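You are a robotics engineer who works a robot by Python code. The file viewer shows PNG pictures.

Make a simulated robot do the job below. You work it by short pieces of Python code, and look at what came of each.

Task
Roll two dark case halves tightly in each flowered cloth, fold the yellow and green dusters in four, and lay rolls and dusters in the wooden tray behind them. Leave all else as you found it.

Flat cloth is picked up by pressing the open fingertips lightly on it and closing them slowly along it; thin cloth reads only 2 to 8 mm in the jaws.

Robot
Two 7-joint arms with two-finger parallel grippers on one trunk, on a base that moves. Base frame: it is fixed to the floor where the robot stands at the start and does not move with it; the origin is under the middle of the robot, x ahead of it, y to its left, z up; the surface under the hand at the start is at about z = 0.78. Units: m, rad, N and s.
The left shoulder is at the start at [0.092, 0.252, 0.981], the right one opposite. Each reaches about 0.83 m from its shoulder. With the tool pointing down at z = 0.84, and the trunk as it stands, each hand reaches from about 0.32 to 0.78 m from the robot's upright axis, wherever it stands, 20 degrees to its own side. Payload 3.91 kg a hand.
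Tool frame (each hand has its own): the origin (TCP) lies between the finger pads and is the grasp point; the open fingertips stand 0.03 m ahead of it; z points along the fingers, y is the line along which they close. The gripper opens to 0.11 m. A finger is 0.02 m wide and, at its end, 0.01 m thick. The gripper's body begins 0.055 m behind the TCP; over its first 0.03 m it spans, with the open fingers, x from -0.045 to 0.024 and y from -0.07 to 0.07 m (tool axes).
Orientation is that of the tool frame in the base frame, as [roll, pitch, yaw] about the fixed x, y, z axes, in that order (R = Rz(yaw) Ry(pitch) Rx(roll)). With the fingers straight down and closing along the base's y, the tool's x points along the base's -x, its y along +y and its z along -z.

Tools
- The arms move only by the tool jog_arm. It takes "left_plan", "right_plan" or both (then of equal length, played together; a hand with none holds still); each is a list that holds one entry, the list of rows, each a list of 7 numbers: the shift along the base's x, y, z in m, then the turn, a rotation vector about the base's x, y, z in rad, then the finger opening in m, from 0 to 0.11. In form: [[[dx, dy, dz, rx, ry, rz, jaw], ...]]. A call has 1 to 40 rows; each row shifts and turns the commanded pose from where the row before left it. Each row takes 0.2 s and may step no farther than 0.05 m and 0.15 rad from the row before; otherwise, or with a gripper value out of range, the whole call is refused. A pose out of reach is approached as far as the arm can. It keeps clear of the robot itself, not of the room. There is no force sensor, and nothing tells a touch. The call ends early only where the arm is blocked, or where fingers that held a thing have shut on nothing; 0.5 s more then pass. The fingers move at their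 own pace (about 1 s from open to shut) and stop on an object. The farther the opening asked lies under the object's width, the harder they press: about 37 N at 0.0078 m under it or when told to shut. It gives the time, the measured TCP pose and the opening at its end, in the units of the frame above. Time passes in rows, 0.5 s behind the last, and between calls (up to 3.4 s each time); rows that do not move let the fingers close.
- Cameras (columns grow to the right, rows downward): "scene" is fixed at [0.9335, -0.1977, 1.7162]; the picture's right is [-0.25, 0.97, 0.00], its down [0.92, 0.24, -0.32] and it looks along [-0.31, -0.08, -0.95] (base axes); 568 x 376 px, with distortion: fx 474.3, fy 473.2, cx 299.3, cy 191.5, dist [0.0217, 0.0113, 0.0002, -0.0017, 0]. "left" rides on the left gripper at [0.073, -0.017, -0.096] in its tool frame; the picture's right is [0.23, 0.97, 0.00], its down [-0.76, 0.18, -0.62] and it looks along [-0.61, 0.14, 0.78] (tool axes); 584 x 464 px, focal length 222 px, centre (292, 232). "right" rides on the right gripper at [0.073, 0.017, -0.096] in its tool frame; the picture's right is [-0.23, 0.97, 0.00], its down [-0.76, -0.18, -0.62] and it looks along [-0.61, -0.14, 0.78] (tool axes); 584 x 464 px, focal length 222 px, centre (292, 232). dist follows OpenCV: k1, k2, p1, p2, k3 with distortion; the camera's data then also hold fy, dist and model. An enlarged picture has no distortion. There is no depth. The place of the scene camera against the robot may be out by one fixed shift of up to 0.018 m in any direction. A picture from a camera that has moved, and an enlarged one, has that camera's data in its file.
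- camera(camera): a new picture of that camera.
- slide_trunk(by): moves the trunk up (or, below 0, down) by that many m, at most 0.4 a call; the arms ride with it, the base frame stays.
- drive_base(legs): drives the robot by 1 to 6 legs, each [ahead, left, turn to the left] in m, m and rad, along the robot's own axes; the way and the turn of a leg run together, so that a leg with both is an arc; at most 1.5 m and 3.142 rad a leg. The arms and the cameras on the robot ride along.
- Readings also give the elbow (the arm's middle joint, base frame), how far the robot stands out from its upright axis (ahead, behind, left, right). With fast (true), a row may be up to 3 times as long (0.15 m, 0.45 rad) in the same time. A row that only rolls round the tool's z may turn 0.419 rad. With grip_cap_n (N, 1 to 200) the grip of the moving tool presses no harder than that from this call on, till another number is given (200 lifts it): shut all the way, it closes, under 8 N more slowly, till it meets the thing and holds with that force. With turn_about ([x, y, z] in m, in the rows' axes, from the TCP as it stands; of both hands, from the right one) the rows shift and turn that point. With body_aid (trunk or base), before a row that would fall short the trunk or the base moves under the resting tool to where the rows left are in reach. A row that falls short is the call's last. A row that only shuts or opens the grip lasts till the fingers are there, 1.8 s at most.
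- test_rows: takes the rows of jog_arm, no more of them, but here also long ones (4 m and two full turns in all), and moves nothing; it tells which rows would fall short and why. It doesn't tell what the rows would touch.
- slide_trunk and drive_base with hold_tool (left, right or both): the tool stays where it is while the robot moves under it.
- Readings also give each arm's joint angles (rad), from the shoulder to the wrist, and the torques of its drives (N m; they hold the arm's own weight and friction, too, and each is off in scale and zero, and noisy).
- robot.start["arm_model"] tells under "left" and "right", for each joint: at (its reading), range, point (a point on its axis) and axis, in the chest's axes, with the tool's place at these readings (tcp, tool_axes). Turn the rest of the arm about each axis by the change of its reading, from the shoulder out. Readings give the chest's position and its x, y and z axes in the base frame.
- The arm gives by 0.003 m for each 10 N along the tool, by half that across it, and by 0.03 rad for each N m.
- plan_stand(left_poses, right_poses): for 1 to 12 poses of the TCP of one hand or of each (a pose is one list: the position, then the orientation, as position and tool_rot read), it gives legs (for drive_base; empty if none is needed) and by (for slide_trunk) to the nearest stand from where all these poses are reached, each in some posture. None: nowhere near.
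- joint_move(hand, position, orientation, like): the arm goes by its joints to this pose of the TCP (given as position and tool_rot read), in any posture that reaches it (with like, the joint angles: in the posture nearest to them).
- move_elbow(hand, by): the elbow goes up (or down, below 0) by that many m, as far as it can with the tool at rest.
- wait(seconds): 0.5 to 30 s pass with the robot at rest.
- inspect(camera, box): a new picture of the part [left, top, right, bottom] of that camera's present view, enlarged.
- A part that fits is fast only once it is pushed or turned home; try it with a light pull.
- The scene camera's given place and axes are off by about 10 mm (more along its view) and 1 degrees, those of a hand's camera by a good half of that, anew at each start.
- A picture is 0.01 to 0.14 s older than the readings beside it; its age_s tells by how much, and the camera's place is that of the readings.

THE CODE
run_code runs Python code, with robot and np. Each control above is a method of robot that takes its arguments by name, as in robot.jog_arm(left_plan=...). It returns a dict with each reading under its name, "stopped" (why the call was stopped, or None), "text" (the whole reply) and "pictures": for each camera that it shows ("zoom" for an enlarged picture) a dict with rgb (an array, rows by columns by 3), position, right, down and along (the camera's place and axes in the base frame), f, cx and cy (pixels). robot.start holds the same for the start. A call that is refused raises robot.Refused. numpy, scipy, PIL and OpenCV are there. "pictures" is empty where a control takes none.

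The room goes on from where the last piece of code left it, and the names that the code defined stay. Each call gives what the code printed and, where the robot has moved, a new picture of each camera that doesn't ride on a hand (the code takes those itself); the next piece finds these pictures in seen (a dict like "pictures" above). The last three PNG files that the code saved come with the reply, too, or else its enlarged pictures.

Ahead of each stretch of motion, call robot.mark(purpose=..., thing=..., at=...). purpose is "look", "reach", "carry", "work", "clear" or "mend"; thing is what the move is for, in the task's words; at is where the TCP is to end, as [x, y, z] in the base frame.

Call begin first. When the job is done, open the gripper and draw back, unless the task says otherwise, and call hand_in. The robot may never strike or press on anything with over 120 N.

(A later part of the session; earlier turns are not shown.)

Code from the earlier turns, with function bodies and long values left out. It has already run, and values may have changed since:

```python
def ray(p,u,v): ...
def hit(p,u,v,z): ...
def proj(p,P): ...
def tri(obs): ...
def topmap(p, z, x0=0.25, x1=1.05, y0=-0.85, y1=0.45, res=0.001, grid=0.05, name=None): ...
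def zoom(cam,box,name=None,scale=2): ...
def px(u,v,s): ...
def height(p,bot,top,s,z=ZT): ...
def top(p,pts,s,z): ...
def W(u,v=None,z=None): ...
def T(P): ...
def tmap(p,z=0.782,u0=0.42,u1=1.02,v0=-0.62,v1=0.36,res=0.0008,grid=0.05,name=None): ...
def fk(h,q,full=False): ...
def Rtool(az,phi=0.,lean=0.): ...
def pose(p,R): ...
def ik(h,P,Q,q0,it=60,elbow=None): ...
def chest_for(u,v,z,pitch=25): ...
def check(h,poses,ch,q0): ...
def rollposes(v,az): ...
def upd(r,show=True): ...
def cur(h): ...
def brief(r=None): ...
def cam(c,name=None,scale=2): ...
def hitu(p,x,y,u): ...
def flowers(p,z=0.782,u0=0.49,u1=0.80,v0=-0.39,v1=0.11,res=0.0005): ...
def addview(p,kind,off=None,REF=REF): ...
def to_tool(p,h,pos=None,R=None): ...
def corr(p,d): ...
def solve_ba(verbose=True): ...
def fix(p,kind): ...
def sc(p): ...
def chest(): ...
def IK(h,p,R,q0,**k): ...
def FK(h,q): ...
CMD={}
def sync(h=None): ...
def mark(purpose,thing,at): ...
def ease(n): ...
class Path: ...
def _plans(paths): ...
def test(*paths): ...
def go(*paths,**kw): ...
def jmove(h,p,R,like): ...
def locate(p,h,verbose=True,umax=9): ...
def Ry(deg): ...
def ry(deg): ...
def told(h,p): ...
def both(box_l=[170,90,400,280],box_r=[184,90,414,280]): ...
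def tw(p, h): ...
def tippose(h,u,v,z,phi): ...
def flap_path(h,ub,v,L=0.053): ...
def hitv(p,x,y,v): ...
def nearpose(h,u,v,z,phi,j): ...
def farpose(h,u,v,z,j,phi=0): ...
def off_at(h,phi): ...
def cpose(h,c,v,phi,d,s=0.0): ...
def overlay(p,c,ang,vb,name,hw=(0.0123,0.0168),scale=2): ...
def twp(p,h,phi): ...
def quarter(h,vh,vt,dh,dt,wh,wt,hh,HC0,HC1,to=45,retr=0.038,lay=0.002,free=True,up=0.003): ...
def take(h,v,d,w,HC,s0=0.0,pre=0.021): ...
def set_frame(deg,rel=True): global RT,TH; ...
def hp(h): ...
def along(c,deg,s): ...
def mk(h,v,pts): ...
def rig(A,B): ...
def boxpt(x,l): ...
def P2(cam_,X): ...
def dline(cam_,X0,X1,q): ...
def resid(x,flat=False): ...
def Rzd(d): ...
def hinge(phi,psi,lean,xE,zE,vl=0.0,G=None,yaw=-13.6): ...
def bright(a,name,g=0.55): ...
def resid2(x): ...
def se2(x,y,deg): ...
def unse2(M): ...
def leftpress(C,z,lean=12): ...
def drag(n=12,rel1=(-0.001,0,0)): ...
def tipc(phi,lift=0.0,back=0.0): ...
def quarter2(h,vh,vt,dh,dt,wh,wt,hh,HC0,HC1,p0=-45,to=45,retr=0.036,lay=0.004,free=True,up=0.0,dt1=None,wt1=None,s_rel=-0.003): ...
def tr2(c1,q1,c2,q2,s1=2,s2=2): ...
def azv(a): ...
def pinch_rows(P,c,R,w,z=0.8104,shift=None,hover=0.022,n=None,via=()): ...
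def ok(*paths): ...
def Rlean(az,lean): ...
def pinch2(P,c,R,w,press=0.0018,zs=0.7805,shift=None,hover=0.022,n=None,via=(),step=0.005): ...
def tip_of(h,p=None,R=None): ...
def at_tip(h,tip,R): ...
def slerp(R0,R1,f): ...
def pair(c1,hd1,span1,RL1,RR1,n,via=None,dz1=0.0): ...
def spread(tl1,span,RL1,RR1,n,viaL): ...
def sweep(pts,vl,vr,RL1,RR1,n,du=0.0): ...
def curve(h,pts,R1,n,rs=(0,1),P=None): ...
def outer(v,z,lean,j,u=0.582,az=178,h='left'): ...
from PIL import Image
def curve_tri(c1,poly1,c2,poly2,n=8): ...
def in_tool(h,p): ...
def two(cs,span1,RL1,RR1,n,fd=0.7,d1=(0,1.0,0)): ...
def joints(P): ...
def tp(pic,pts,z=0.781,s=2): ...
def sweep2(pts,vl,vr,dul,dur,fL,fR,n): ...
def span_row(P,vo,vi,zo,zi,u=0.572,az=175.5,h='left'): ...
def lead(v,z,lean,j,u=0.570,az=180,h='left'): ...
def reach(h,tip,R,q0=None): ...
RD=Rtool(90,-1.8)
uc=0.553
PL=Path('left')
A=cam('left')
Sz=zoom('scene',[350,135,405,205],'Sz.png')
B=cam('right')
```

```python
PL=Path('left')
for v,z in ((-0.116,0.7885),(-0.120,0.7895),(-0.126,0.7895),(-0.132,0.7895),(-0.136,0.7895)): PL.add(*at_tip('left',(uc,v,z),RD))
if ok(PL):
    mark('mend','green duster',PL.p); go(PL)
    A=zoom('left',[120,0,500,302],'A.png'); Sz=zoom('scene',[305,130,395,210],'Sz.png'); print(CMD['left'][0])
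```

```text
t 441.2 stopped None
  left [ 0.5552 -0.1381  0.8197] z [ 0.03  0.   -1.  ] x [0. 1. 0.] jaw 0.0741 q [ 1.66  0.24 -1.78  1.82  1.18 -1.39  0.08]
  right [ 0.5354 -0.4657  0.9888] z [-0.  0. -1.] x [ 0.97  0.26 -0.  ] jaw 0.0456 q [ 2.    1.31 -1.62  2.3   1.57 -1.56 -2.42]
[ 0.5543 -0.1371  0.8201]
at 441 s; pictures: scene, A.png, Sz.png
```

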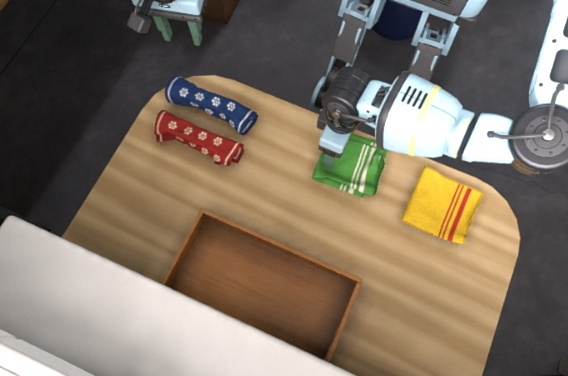

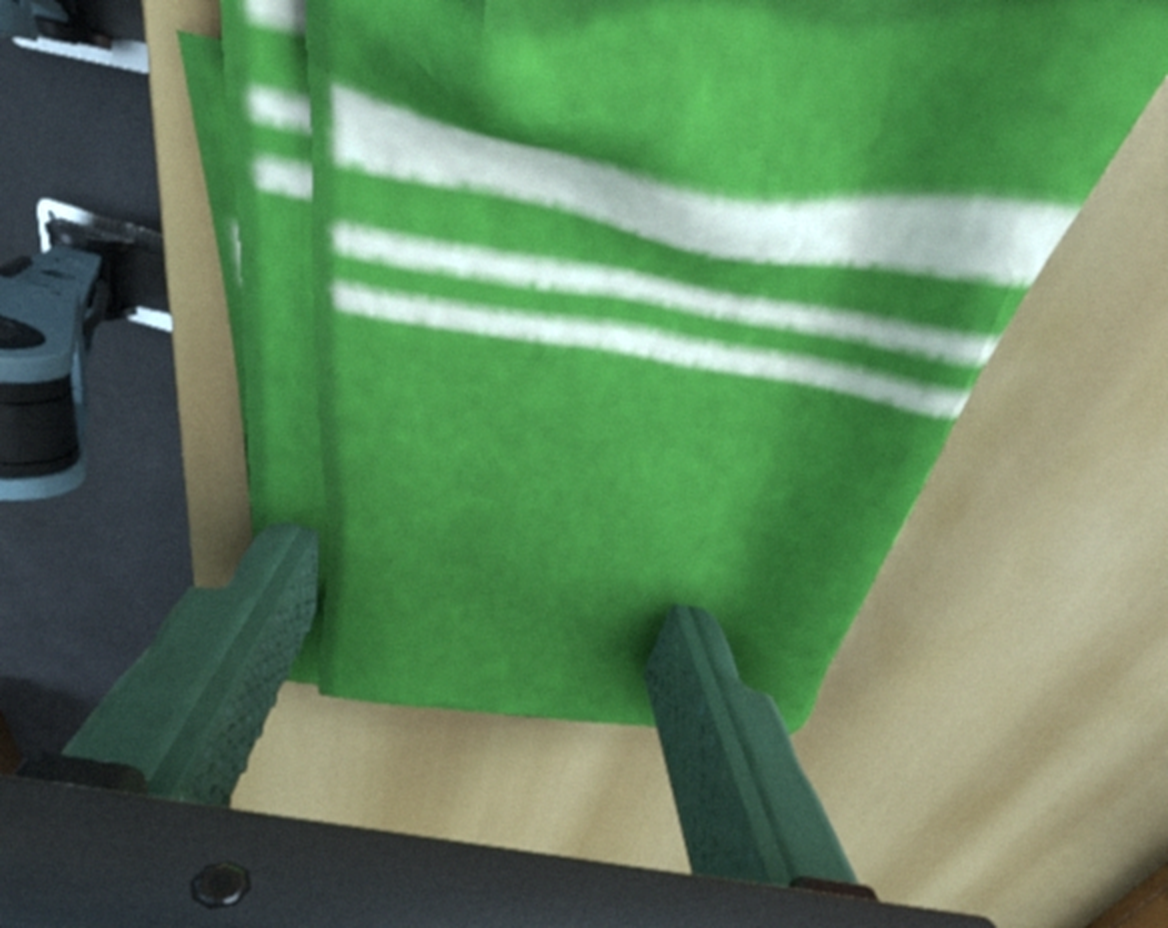

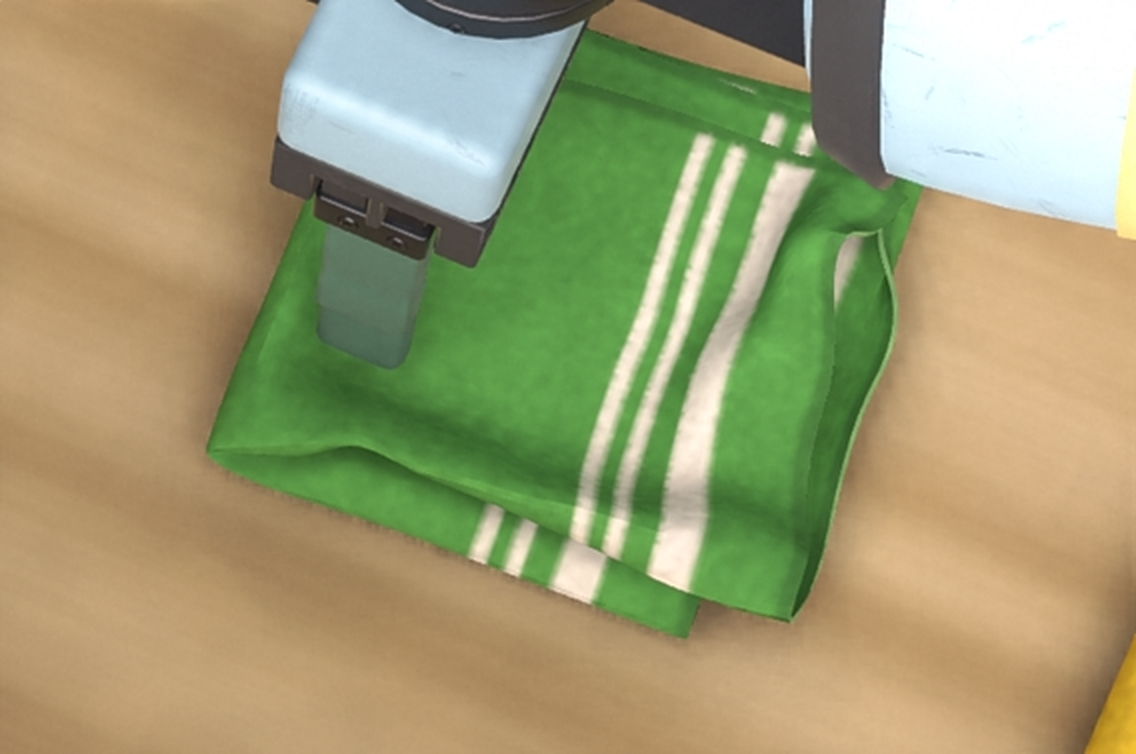

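```python
print('base thin',tp(Sz,[(479,557)],0.784),'upper thin far, near1, near2',tp(Sz,[(580,540),(704,137),(775,117)],0.79),'fold',tp(Sz,[(207,450),(300,220)],0.79))
PL=Path('left')
for v,z in ((-0.140,0.7895),(-0.146,0.7895),(-0.152,0.7895),(-0.156,0.7897)): PL.add(*at_tip('left',(uc,v,z),RD))
if ok(PL):
    mark('mend','green duster',PL.p); go(PL)
    Sz=zoom('scene',[305,130,395,210],'Sz.png')
```

```text
base thin [[ 0.6262 -0.0909  0.784 ]] upper thin far, near1, near2 [[ 0.6156 -0.0718  0.79  ]
 [ 0.5143 -0.0828  0.79  ]
 [ 0.5031 -0.0699  0.79  ]] fold [[ 0.6299 -0.1551  0.79  ]
 [ 0.5707 -0.1583  0.79  ]]
t 442.4 stopped None
  left [ 0.555  -0.1576  0.8199] z [ 0.03  0.   -1.  ] x [0. 1. 0.] jaw 0.0741 q [ 1.65  0.18 -1.77  1.77  1.18 -1.4   0.09]
  right [ 0.5354 -0.4656  0.9888] z [-0.  0. -1.] x [ 0.97  0.26 -0.  ] jaw 0.0456 q [ 2.    1.31 -1.62  2.3   1.57 -1.56 -2.42]
at 442 s; pictures: scene, Sz.png
```

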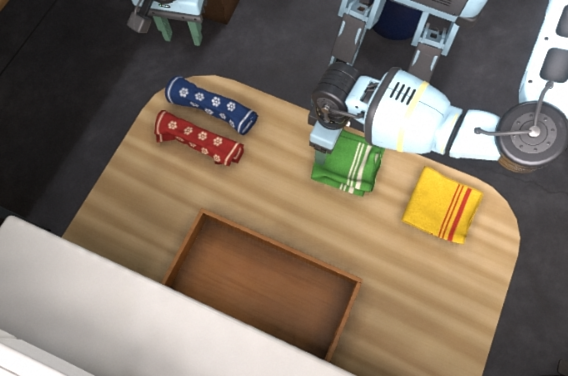

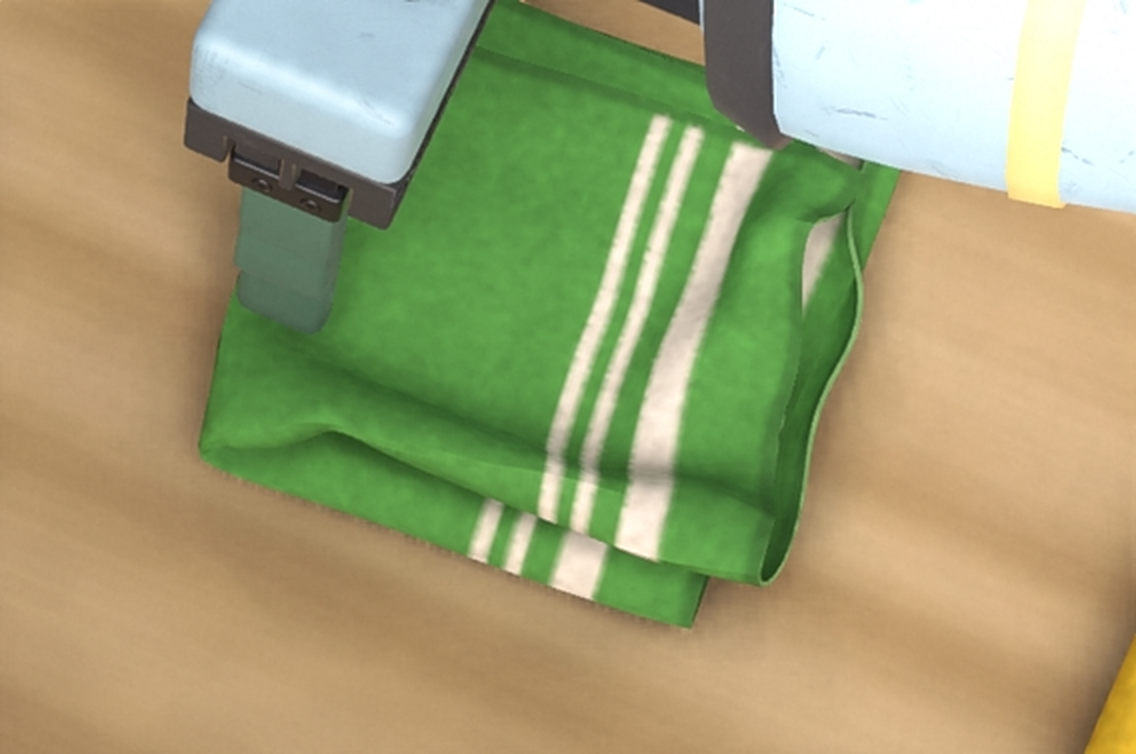

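```python
PL=Path('left'); PL.add(*at_tip('left',(uc,-0.157,0.797),RD)); PL.add(*at_tip('left',(uc,-0.156,0.812),RD))
PL.to(*at_tip('left',(0.585,0.105,0.895),Rtool(180,0)),j=0.045,n=16,via=[told('left',(0.56,-0.13,0.93))])
PR=Path('right'); t0=tip_of('right'); n=25
for k in range(1,n+1):
    x=k/n; s=0.5-0.5*np.cos(np.pi*x); a=0.92*x+0.08*s
    p=(1-s)**2*t0+2*s*(1-s)*np.array((0.57,-0.25,0.95))+s*s*np.array((0.565,-0.175,0.855))
    PR.add(*at_tip('right',p,Rtool(15-195*a,0)),j=0.045)
print([j[0][6] for j in joints(PR)][::4])
if ok(PL,PR):
    mark('reach','green duster',PR.p); go(PL,PR)
    B=zoom('right',[150,60,490,330],'B.png'); Sz=zoom('scene',[300,120,400,210],'Sz.png'); A=zoom('left',[60,40,420,326],'A.png')
```

```text
[np.float64(-2.29), np.float64(-1.63), np.float64(-0.87), np.float64(-0.13), np.float64(0.52), np.float64(1.09), np.float64(1.62)]
t 447.9 stopped None
  left [0.5877 0.1034 0.9252] z [ 0.  0. -1.] x [-1.  0.  0.] jaw 0.044 q [ 1.74  0.98 -1.52  2.13  1.4  -1.52  1.16]
  right [ 0.5603 -0.1707  0.8838] z [ 0. -0. -1.] x [-1.  0. -0.] jaw 0.0456 q [ 1.73  0.34 -1.66  1.94  1.31 -1.5   1.61]
at 448 s; pictures: scene, B.png, Sz.png, A.png
```

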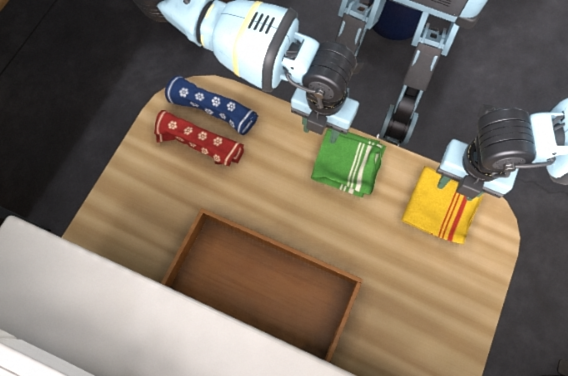

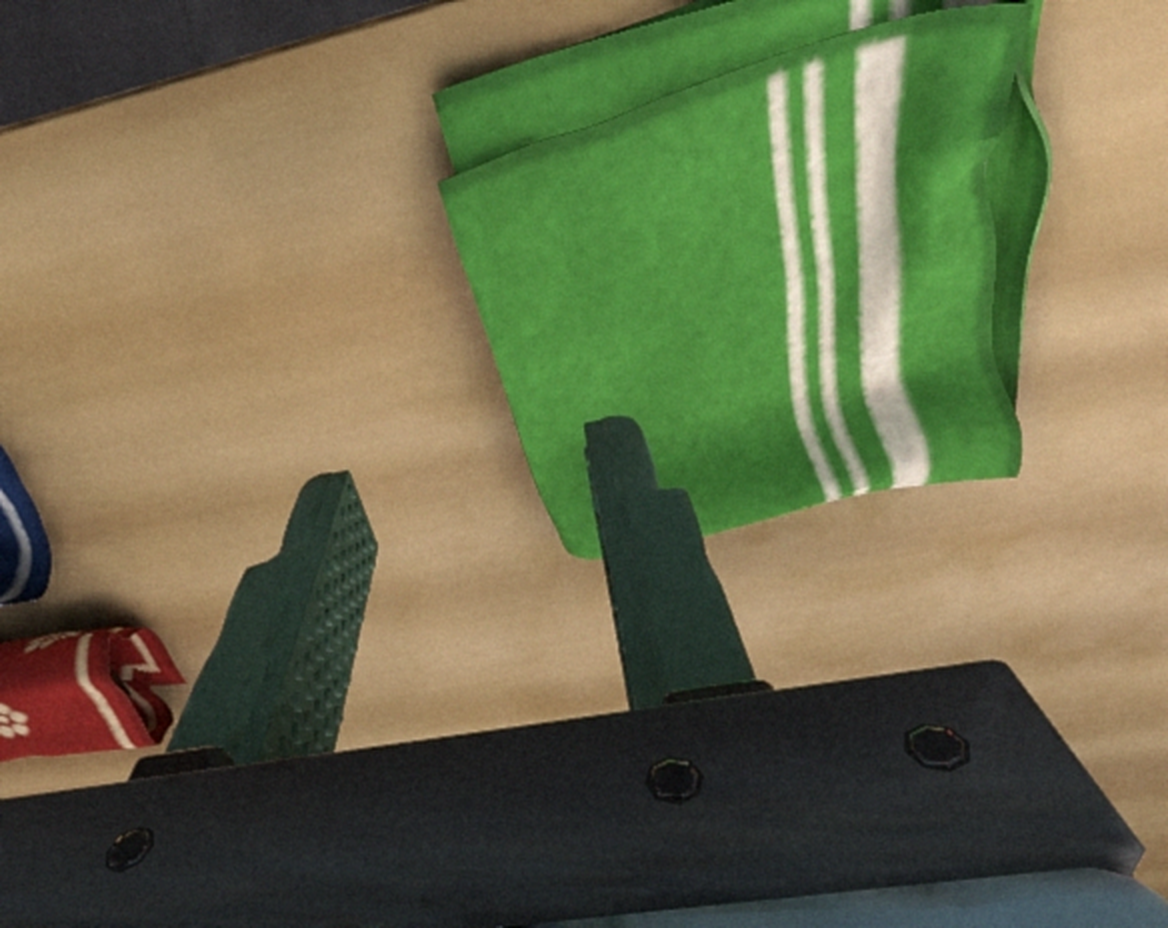

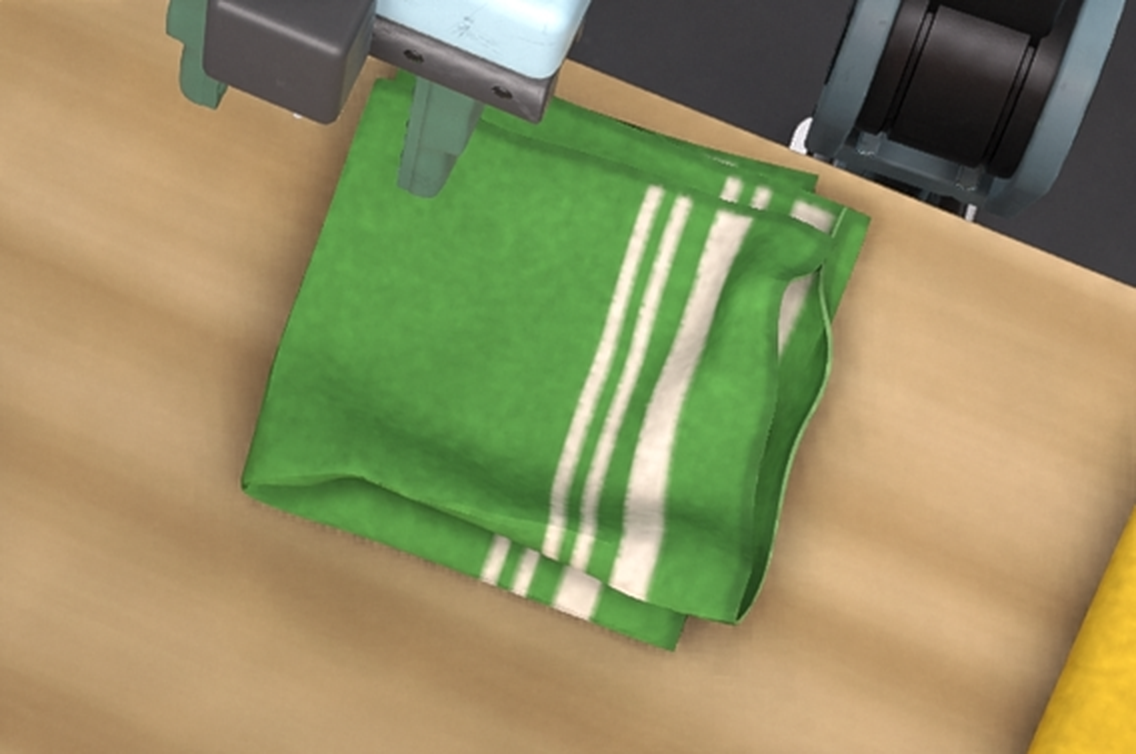

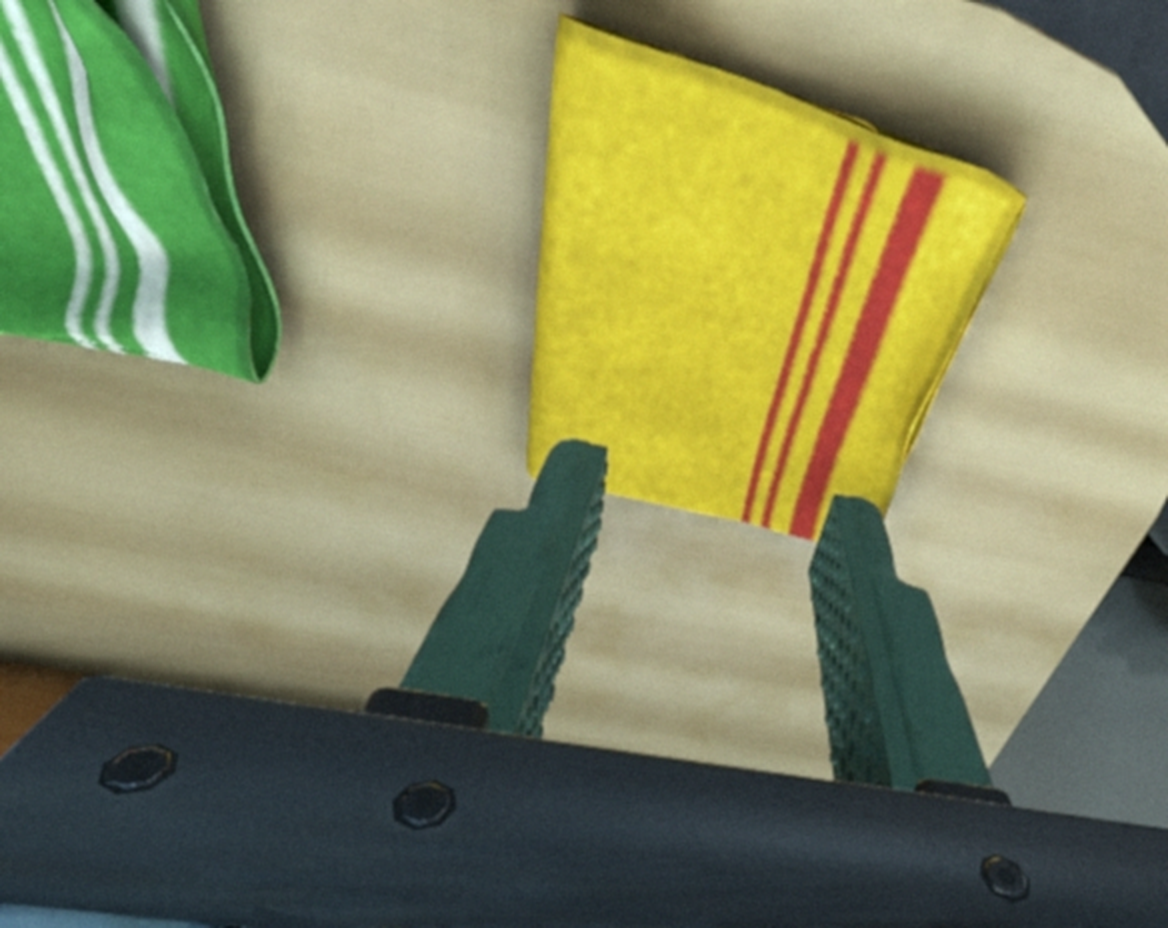

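```python
print('green: fold far, fold near1, fold near2',tp(Sz,[(242,487),(377,80),(398,72)],0.788))
print('corners L1,L2,L3',tp(Sz,[(835,235),(871,218),(818,175)],0.785),'far upper, far base',tp(Sz,[(738,624)],0.792),tp(Sz,[(674,651)],0.784))
print('B fold',tp(B,[(433,95),(439,182),(500,370),(570,555)],0.788),'finger',tp(B,[(584,424),(348,471)],0.855),tip_of('right'))
print('A yellow',tp(A,[(561,14),(545,250),(528,470),(1026,200),(885,520)],0.788),'finger',tp(A,[(607,448),(835,496)],0.895),tip_of('left'))
S=zoom('scene',[150,190,390,376],'S.png'); Y=zoom('scene',[390,155,500,255],'Y.png')
```

```text
green: fold far, fold near1, fold near2 [[ 0.6305 -0.1564  0.788 ]
 [ 0.5134 -0.1698  0.788 ]
 [ 0.5091 -0.1657  0.788 ]]
corners L1,L2,L3 [[ 0.5042 -0.046   0.785 ]
 [ 0.496  -0.0393  0.785 ]
 [ 0.4902 -0.056   0.785 ]] far upper, far base [[ 0.6147 -0.0302  0.792 ]] [[ 0.6249 -0.042   0.784 ]]
B fold [[ 0.5024 -0.1688  0.788 ]
 [ 0.5186 -0.172   0.788 ]
 [ 0.5648 -0.1682  0.788 ]
 [ 0.6282 -0.1601  0.788 ]] finger [[ 0.5508 -0.1504  0.855 ]
 [ 0.5503 -0.1948  0.855 ]] [ 0.565 -0.175  0.855]
A yellow [[0.5193 0.0394 0.788 ]
 [0.5738 0.0382 0.788 ]
 [0.6467 0.036  0.788 ]
 [0.53   0.1698 0.788 ]
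 [0.6374 0.1662 0.788 ]] finger [[0.5784 0.0736 0.895 ]
 [0.5784 0.1183 0.895 ]] [0.585 0.105 0.895]
at 448 s; pictures: S.png, Y.png
```

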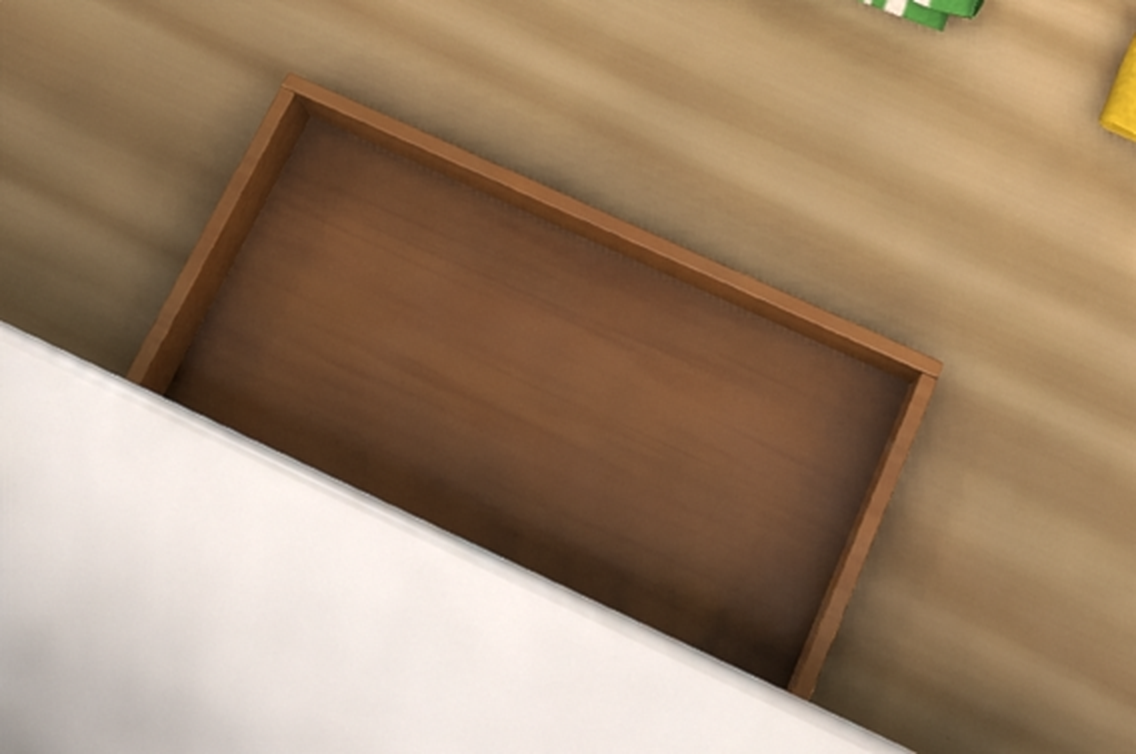

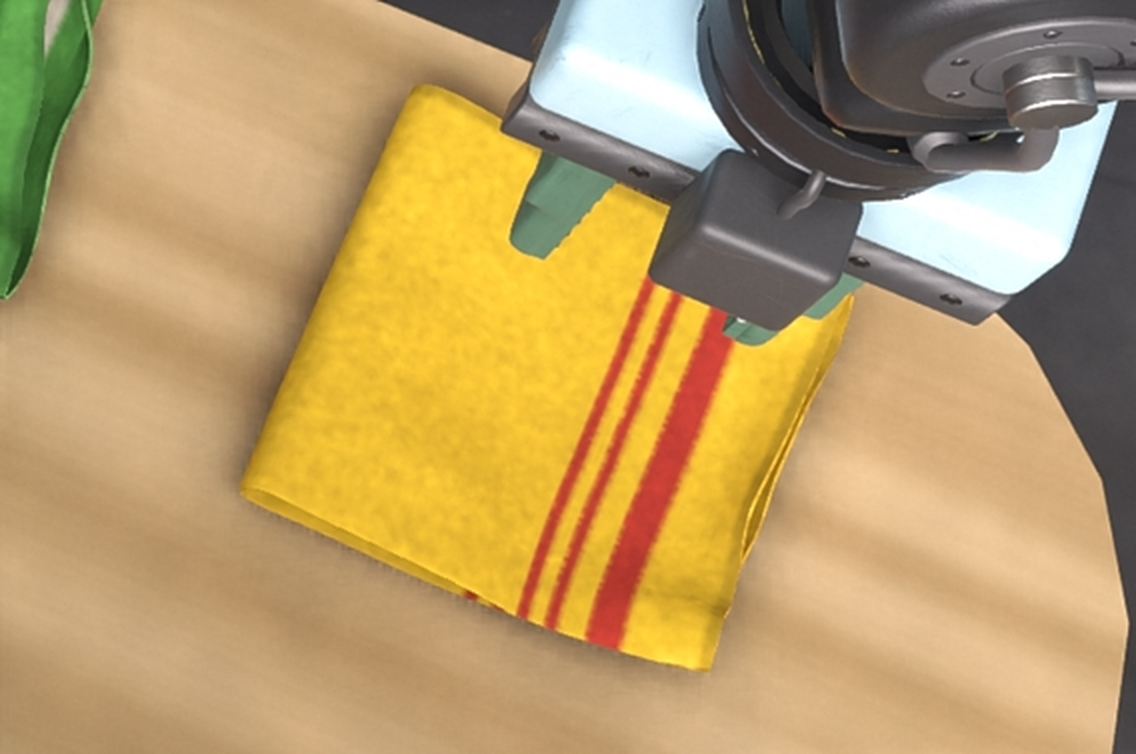

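```python
print('tray rim',tp(S,[(290,72),(943,366),(809,698),(127,376)],0.833),'inner rim',tp(S,[(297,94),(920,375),(788,688),(140,384)],0.833),'floor',tp(S,[(311,116),(910,380),(165,395)],0.786))
def loop_row(P,c,az,so,si,zo,zi,phi=0.0,maxlean=6.0):
    """c: point on the fold; so,si: outer/inner pad offsets toward the duster (+v side)"""
    a=np.radians(az-180); d=np.array([-np.sin(a),np.cos(a)]); w=si-so
    lean=min(maxlean,np.degrees(np.arctan2(zi-zo,w+0.005))); m=np.array(c)+d*(so+si)/2
    zc=zi-w/2*np.sin(np.radians(lean))
    R=Rzd(az-180)@Rtool(180,phi,-lean)
    P.add(*at_tip(P.h,(m[0],m[1],zc),R),j=w)
cg=(0.572,-0.170)
PR=Path('right')
for so,si,zo,zi in ((-0.021,0.023,0.845,0.846),(-0.014,0.027,0.829,0.831),(-0.008,0.030,0.812,0.815),(-0.005,0.031,0.798,0.802),(-0.005,0.031,0.788,0.792),(-0.005,0.031,0.7815,0.7855)):
    loop_row(PR,cg,180+6*min(1,(len(PR.pts)+1)/3),so,si,zo,zi)
PR.hold(1)
print([np.round(tip_of('right',p[0],p[1]),4) for p in PR.pts])
if ok(PR):
    mark('reach','green duster',PR.p); go(PR,grip_cap_n=18); print(CMD['right'][0])
    B=zoom('right',[184,90,444,296],'B.png'); Sz=zoom('scene',[295,125,395,205],'Sz.png')
```

```text
tray rim [[ 0.7893 -0.3195  0.833 ]
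 [ 0.791   0.0177  0.833 ]
 [ 0.9471  0.0178  0.833 ]
 [ 0.9475 -0.3192  0.833 ]] inner rim [[ 0.7977 -0.3113  0.833 ]
 [ 0.799   0.0096  0.833 ]
 [ 0.9471  0.0079  0.833 ]
 [ 0.9482 -0.312   0.833 ]] floor [[ 0.7966 -0.3141  0.786 ]
 [ 0.795   0.0087  0.786 ]
 [ 0.9476 -0.3132  0.786 ]]
[array([ 0.572 , -0.169 ,  0.8456]), array([ 0.5715, -0.1635,  0.8301]), array([ 0.5709, -0.1591,  0.8137]), array([ 0.5706, -0.1571,  0.8003]), array([ 0.5706, -0.1571,  0.7903]), array([ 0.5706, -0.1571,  0.7838]), array([ 0.5706, -0.1571,  0.7838])]
  dev right [-0.0012  0.0013  0.0001] 0.005
t 449.7 stopped None
  left [0.5876 0.1034 0.9249] z [ 0.  0. -1.] x [-1.  0.  0.] jaw 0.044 q [ 1.73  0.98 -1.52  2.13  1.39 -1.52  1.15]
  right [ 0.5663 -0.1551  0.8125] z [-0.01  0.09 -1.  ] x [-0.99 -0.11  0.  ] jaw 0.0357 q [ 1.6   0.33 -1.72  1.81  1.19 -1.31  1.43]
[ 0.5675 -0.1564  0.8124]
at 450 s; pictures: scene, B.png, Sz.png
```

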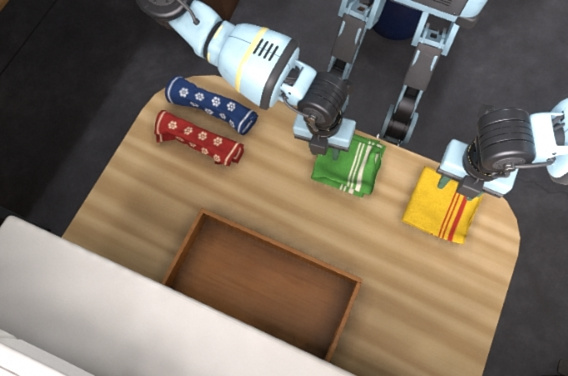

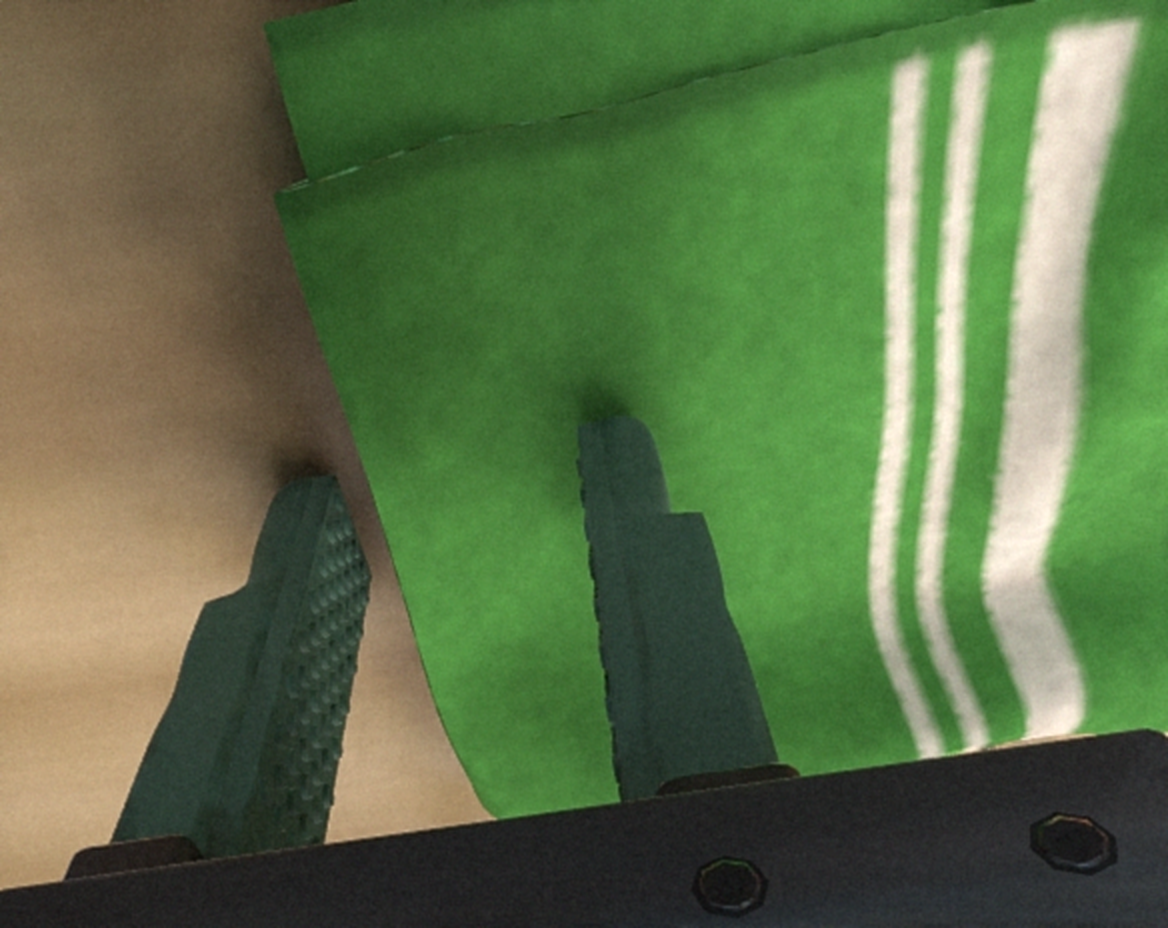

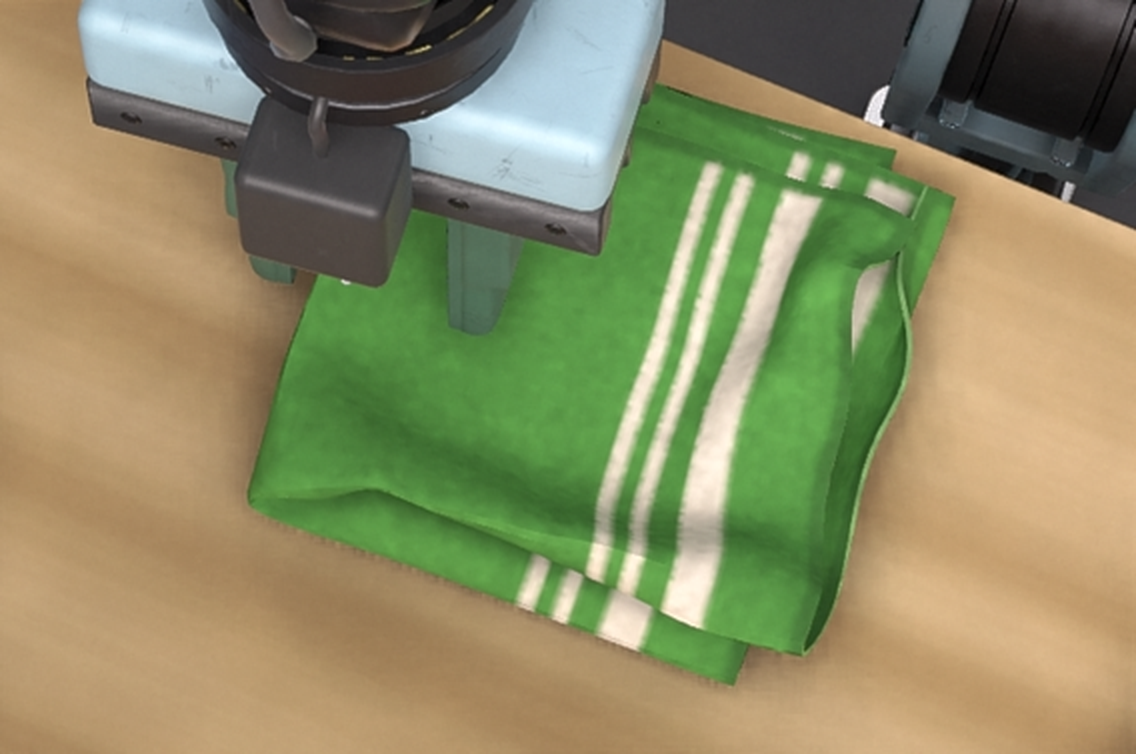

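```python
PR=Path('right')
loop_row(PR,cg,186,-0.005,0.031,0.779,0.783); PR.hold(1)
for so in (0.001,0.007,0.012): loop_row(PR,cg,186,so,0.0305,0.779,0.783)
PR.hold(1)
if ok(PR):
    mark('reach','green duster',PR.p); go(PR,grip_cap_n=18); print(CMD['right'][0])
    B=zoom('right',[184,90,444,296],'B.png'); Sz=zoom('scene',[295,125,395,205],'Sz.png')
```

```text
dev right [-0.0009  0.0008  0.0014] 0.005
t 451.1 stopped None
  left [0.5874 0.103  0.9252] z [ 0.  0. -1.] x [-1.  0.  0.] jaw 0.044 q [ 1.73  0.98 -1.52  2.13  1.39 -1.52  1.15]
  right [ 0.5659 -0.1476  0.8121] z [-0.01  0.1  -0.99] x [-0.99 -0.1  -0.  ] jaw 0.0181 q [ 1.59  0.31 -1.71  1.8   1.18 -1.31  1.43]
[ 0.5667 -0.1484  0.8107]
at 451 s; pictures: scene, B.png, Sz.png
```

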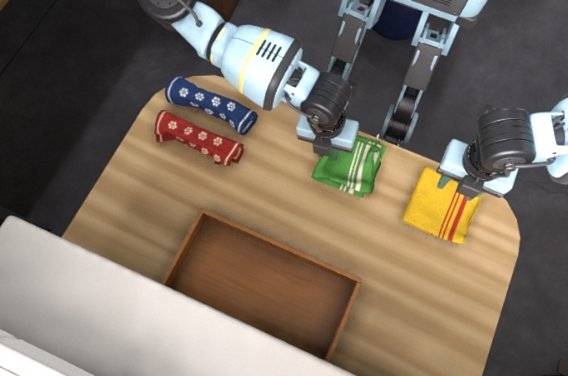

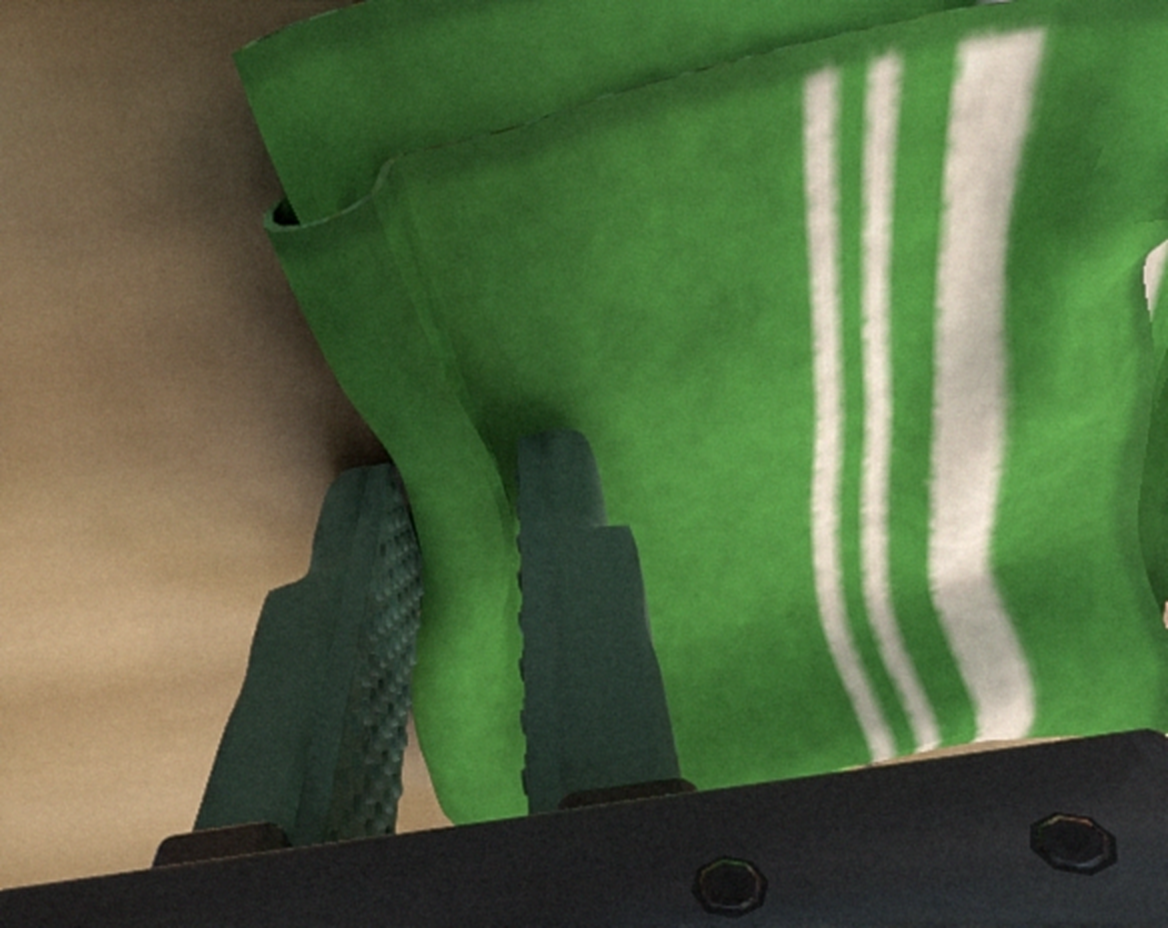

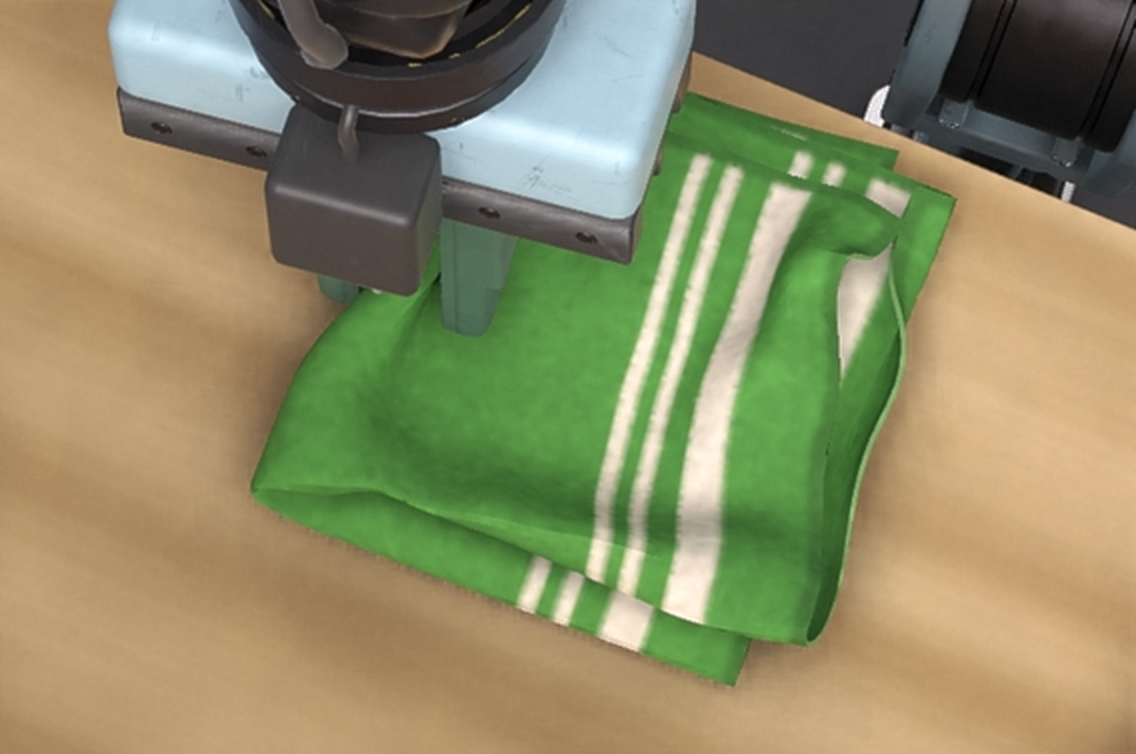

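```python
PR=Path('right')
loop_row(PR,cg,186,0.017,0.030,0.779,0.7825)
a=np.radians(6); m=np.array(cg)+np.array([-np.sin(a),np.cos(a)])*0.026
PR.add(*at_tip('right',(m[0],m[1],0.7818),PR.R),j=0.0); PR.jaw(0.0); PR.hold(3)
if ok(PR):
    mark('reach','green duster',PR.p); go(PR,grip_cap_n=18); print(CMD['right'][0])
    B=zoom('right',[184,70,444,276],'B.png'); Sz=zoom('scene',[295,125,395,205],'Sz.png'); A=zoom('left',[0,0,200,159],'A.png')
```

```text
dev right [-0.0005  0.0006  0.0021] 0.006
t 452.3 stopped None
  left [0.5874 0.1031 0.9252] z [ 0.  0. -1.] x [-1.  0.  0.] jaw 0.044 q [ 1.73  0.98 -1.52  2.13  1.39 -1.52  1.15]
  right [ 0.5657 -0.143   0.8125] z [-0.01  0.11 -0.99] x [-0.99 -0.11 -0.  ] jaw 0.0104 q [ 1.59  0.3  -1.71  1.8   1.18 -1.31  1.44]
[ 0.5662 -0.1437  0.8104]
at 452 s; pictures: scene, B.png, Sz.png, A.png
```

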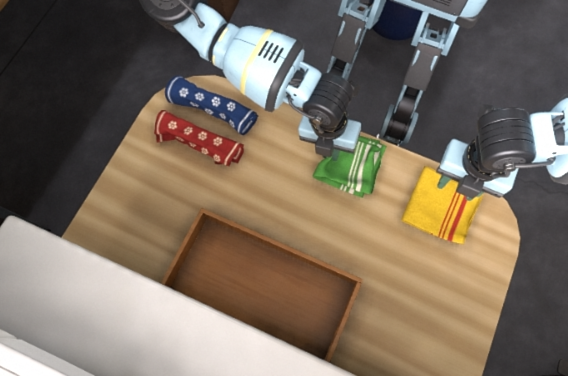

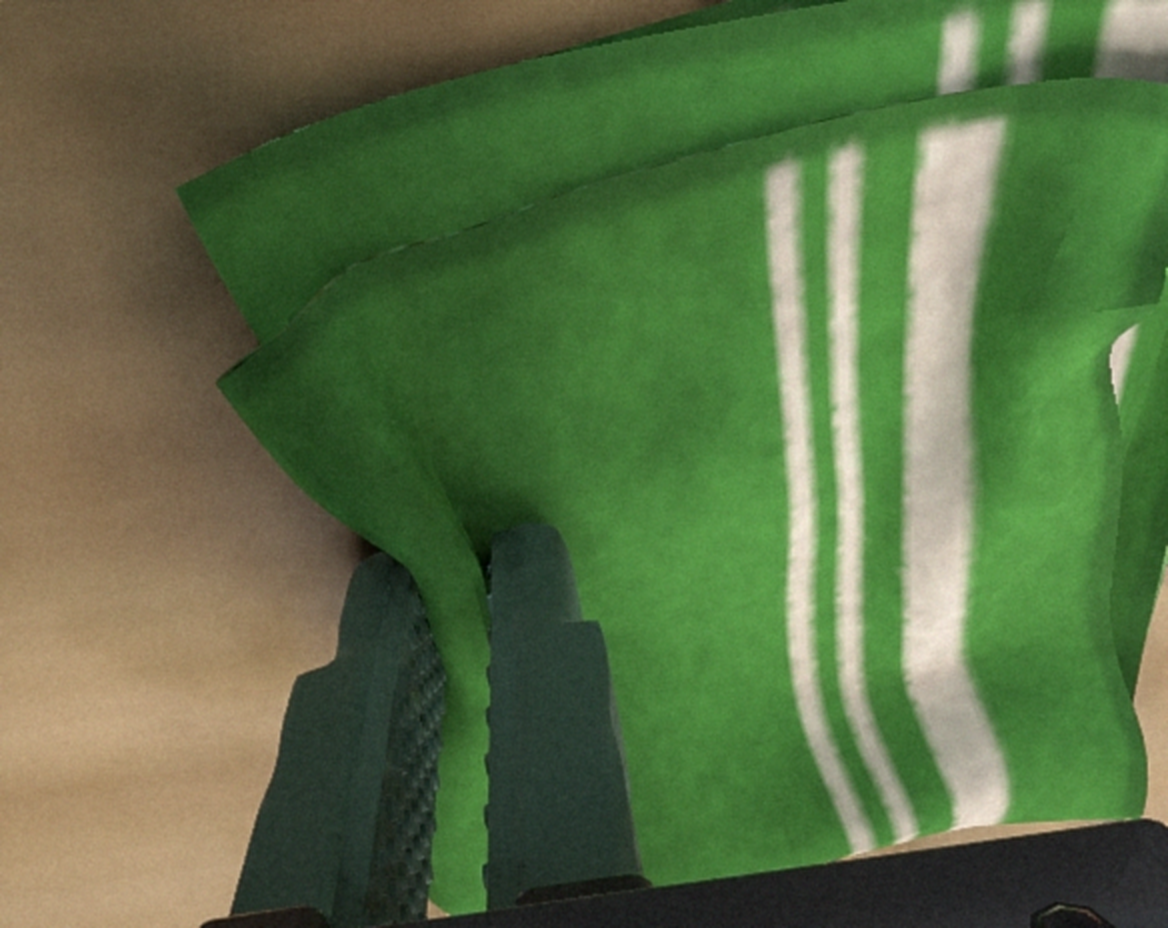

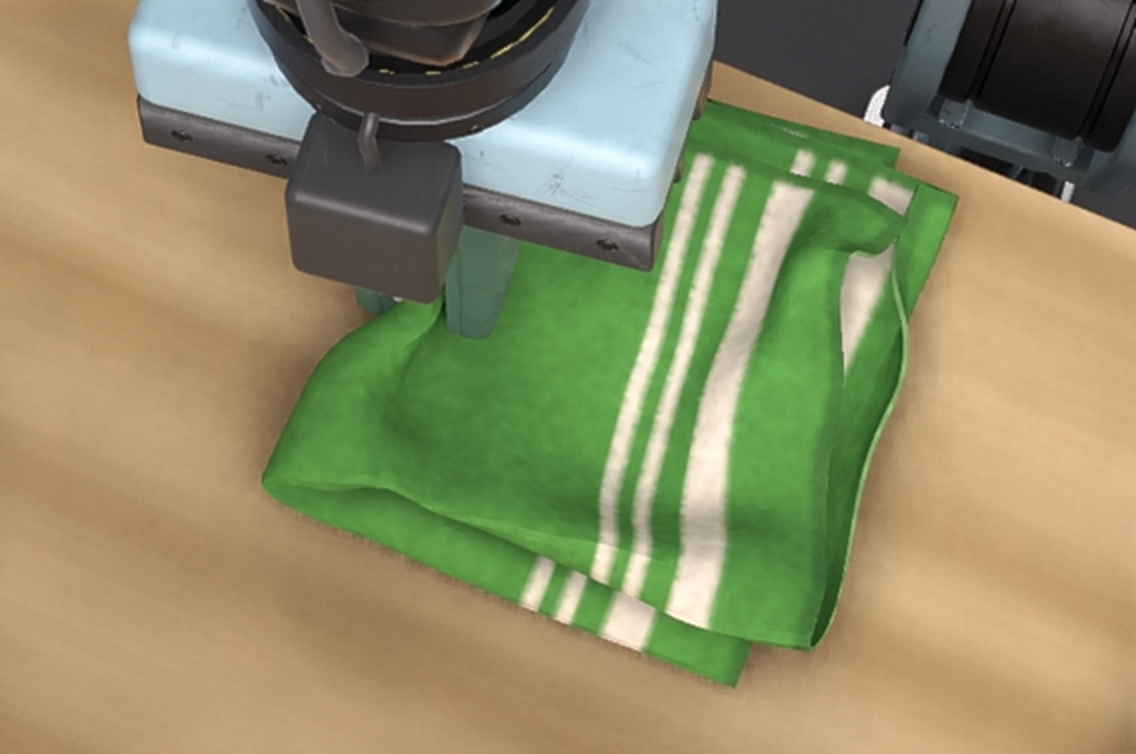

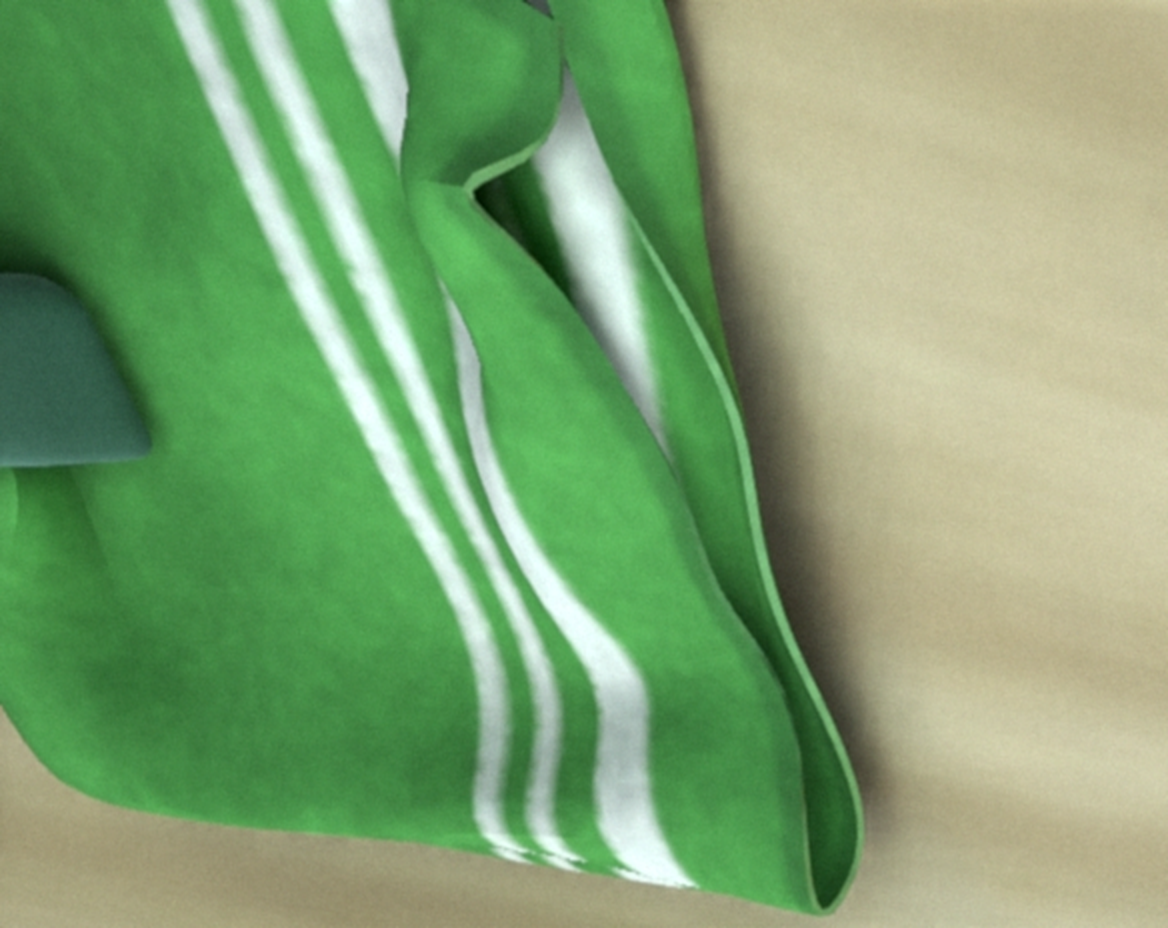

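```python
PR=Path('right'); t0=tip_of('right')
for dv,dz,l in ((0,0.006,-6),(0.001,0.016,-5),(0.004,0.029,-3),(0.008,0.041,-1)):
    PR.add(*at_tip('right',t0+[0,dv,dz],Rzd(6)@Rtool(180,0,l)))
if ok(PR):
    mark('carry','green duster',PR.p); go(PR,grip_cap_n=18)
    B=zoom('right',[164,50,484,304],'B.png'); Sz=zoom('scene',[295,125,395,205],'Sz.png')
```

```text
t 453.5 stopped None
  left [0.5877 0.1036 0.925 ] z [ 0.  0. -1.] x [-1.  0.  0.] jaw 0.044 q [ 1.73  0.98 -1.52  2.13  1.39 -1.52  1.15]
  right [ 0.5652 -0.1321  0.8516] z [-0.    0.02 -1.  ] x [-0.99 -0.11  0.  ] jaw 0.0099 q [ 1.67  0.23 -1.69  1.8   1.26 -1.44  1.49]
at 454 s; pictures: scene, B.png, Sz.png
```

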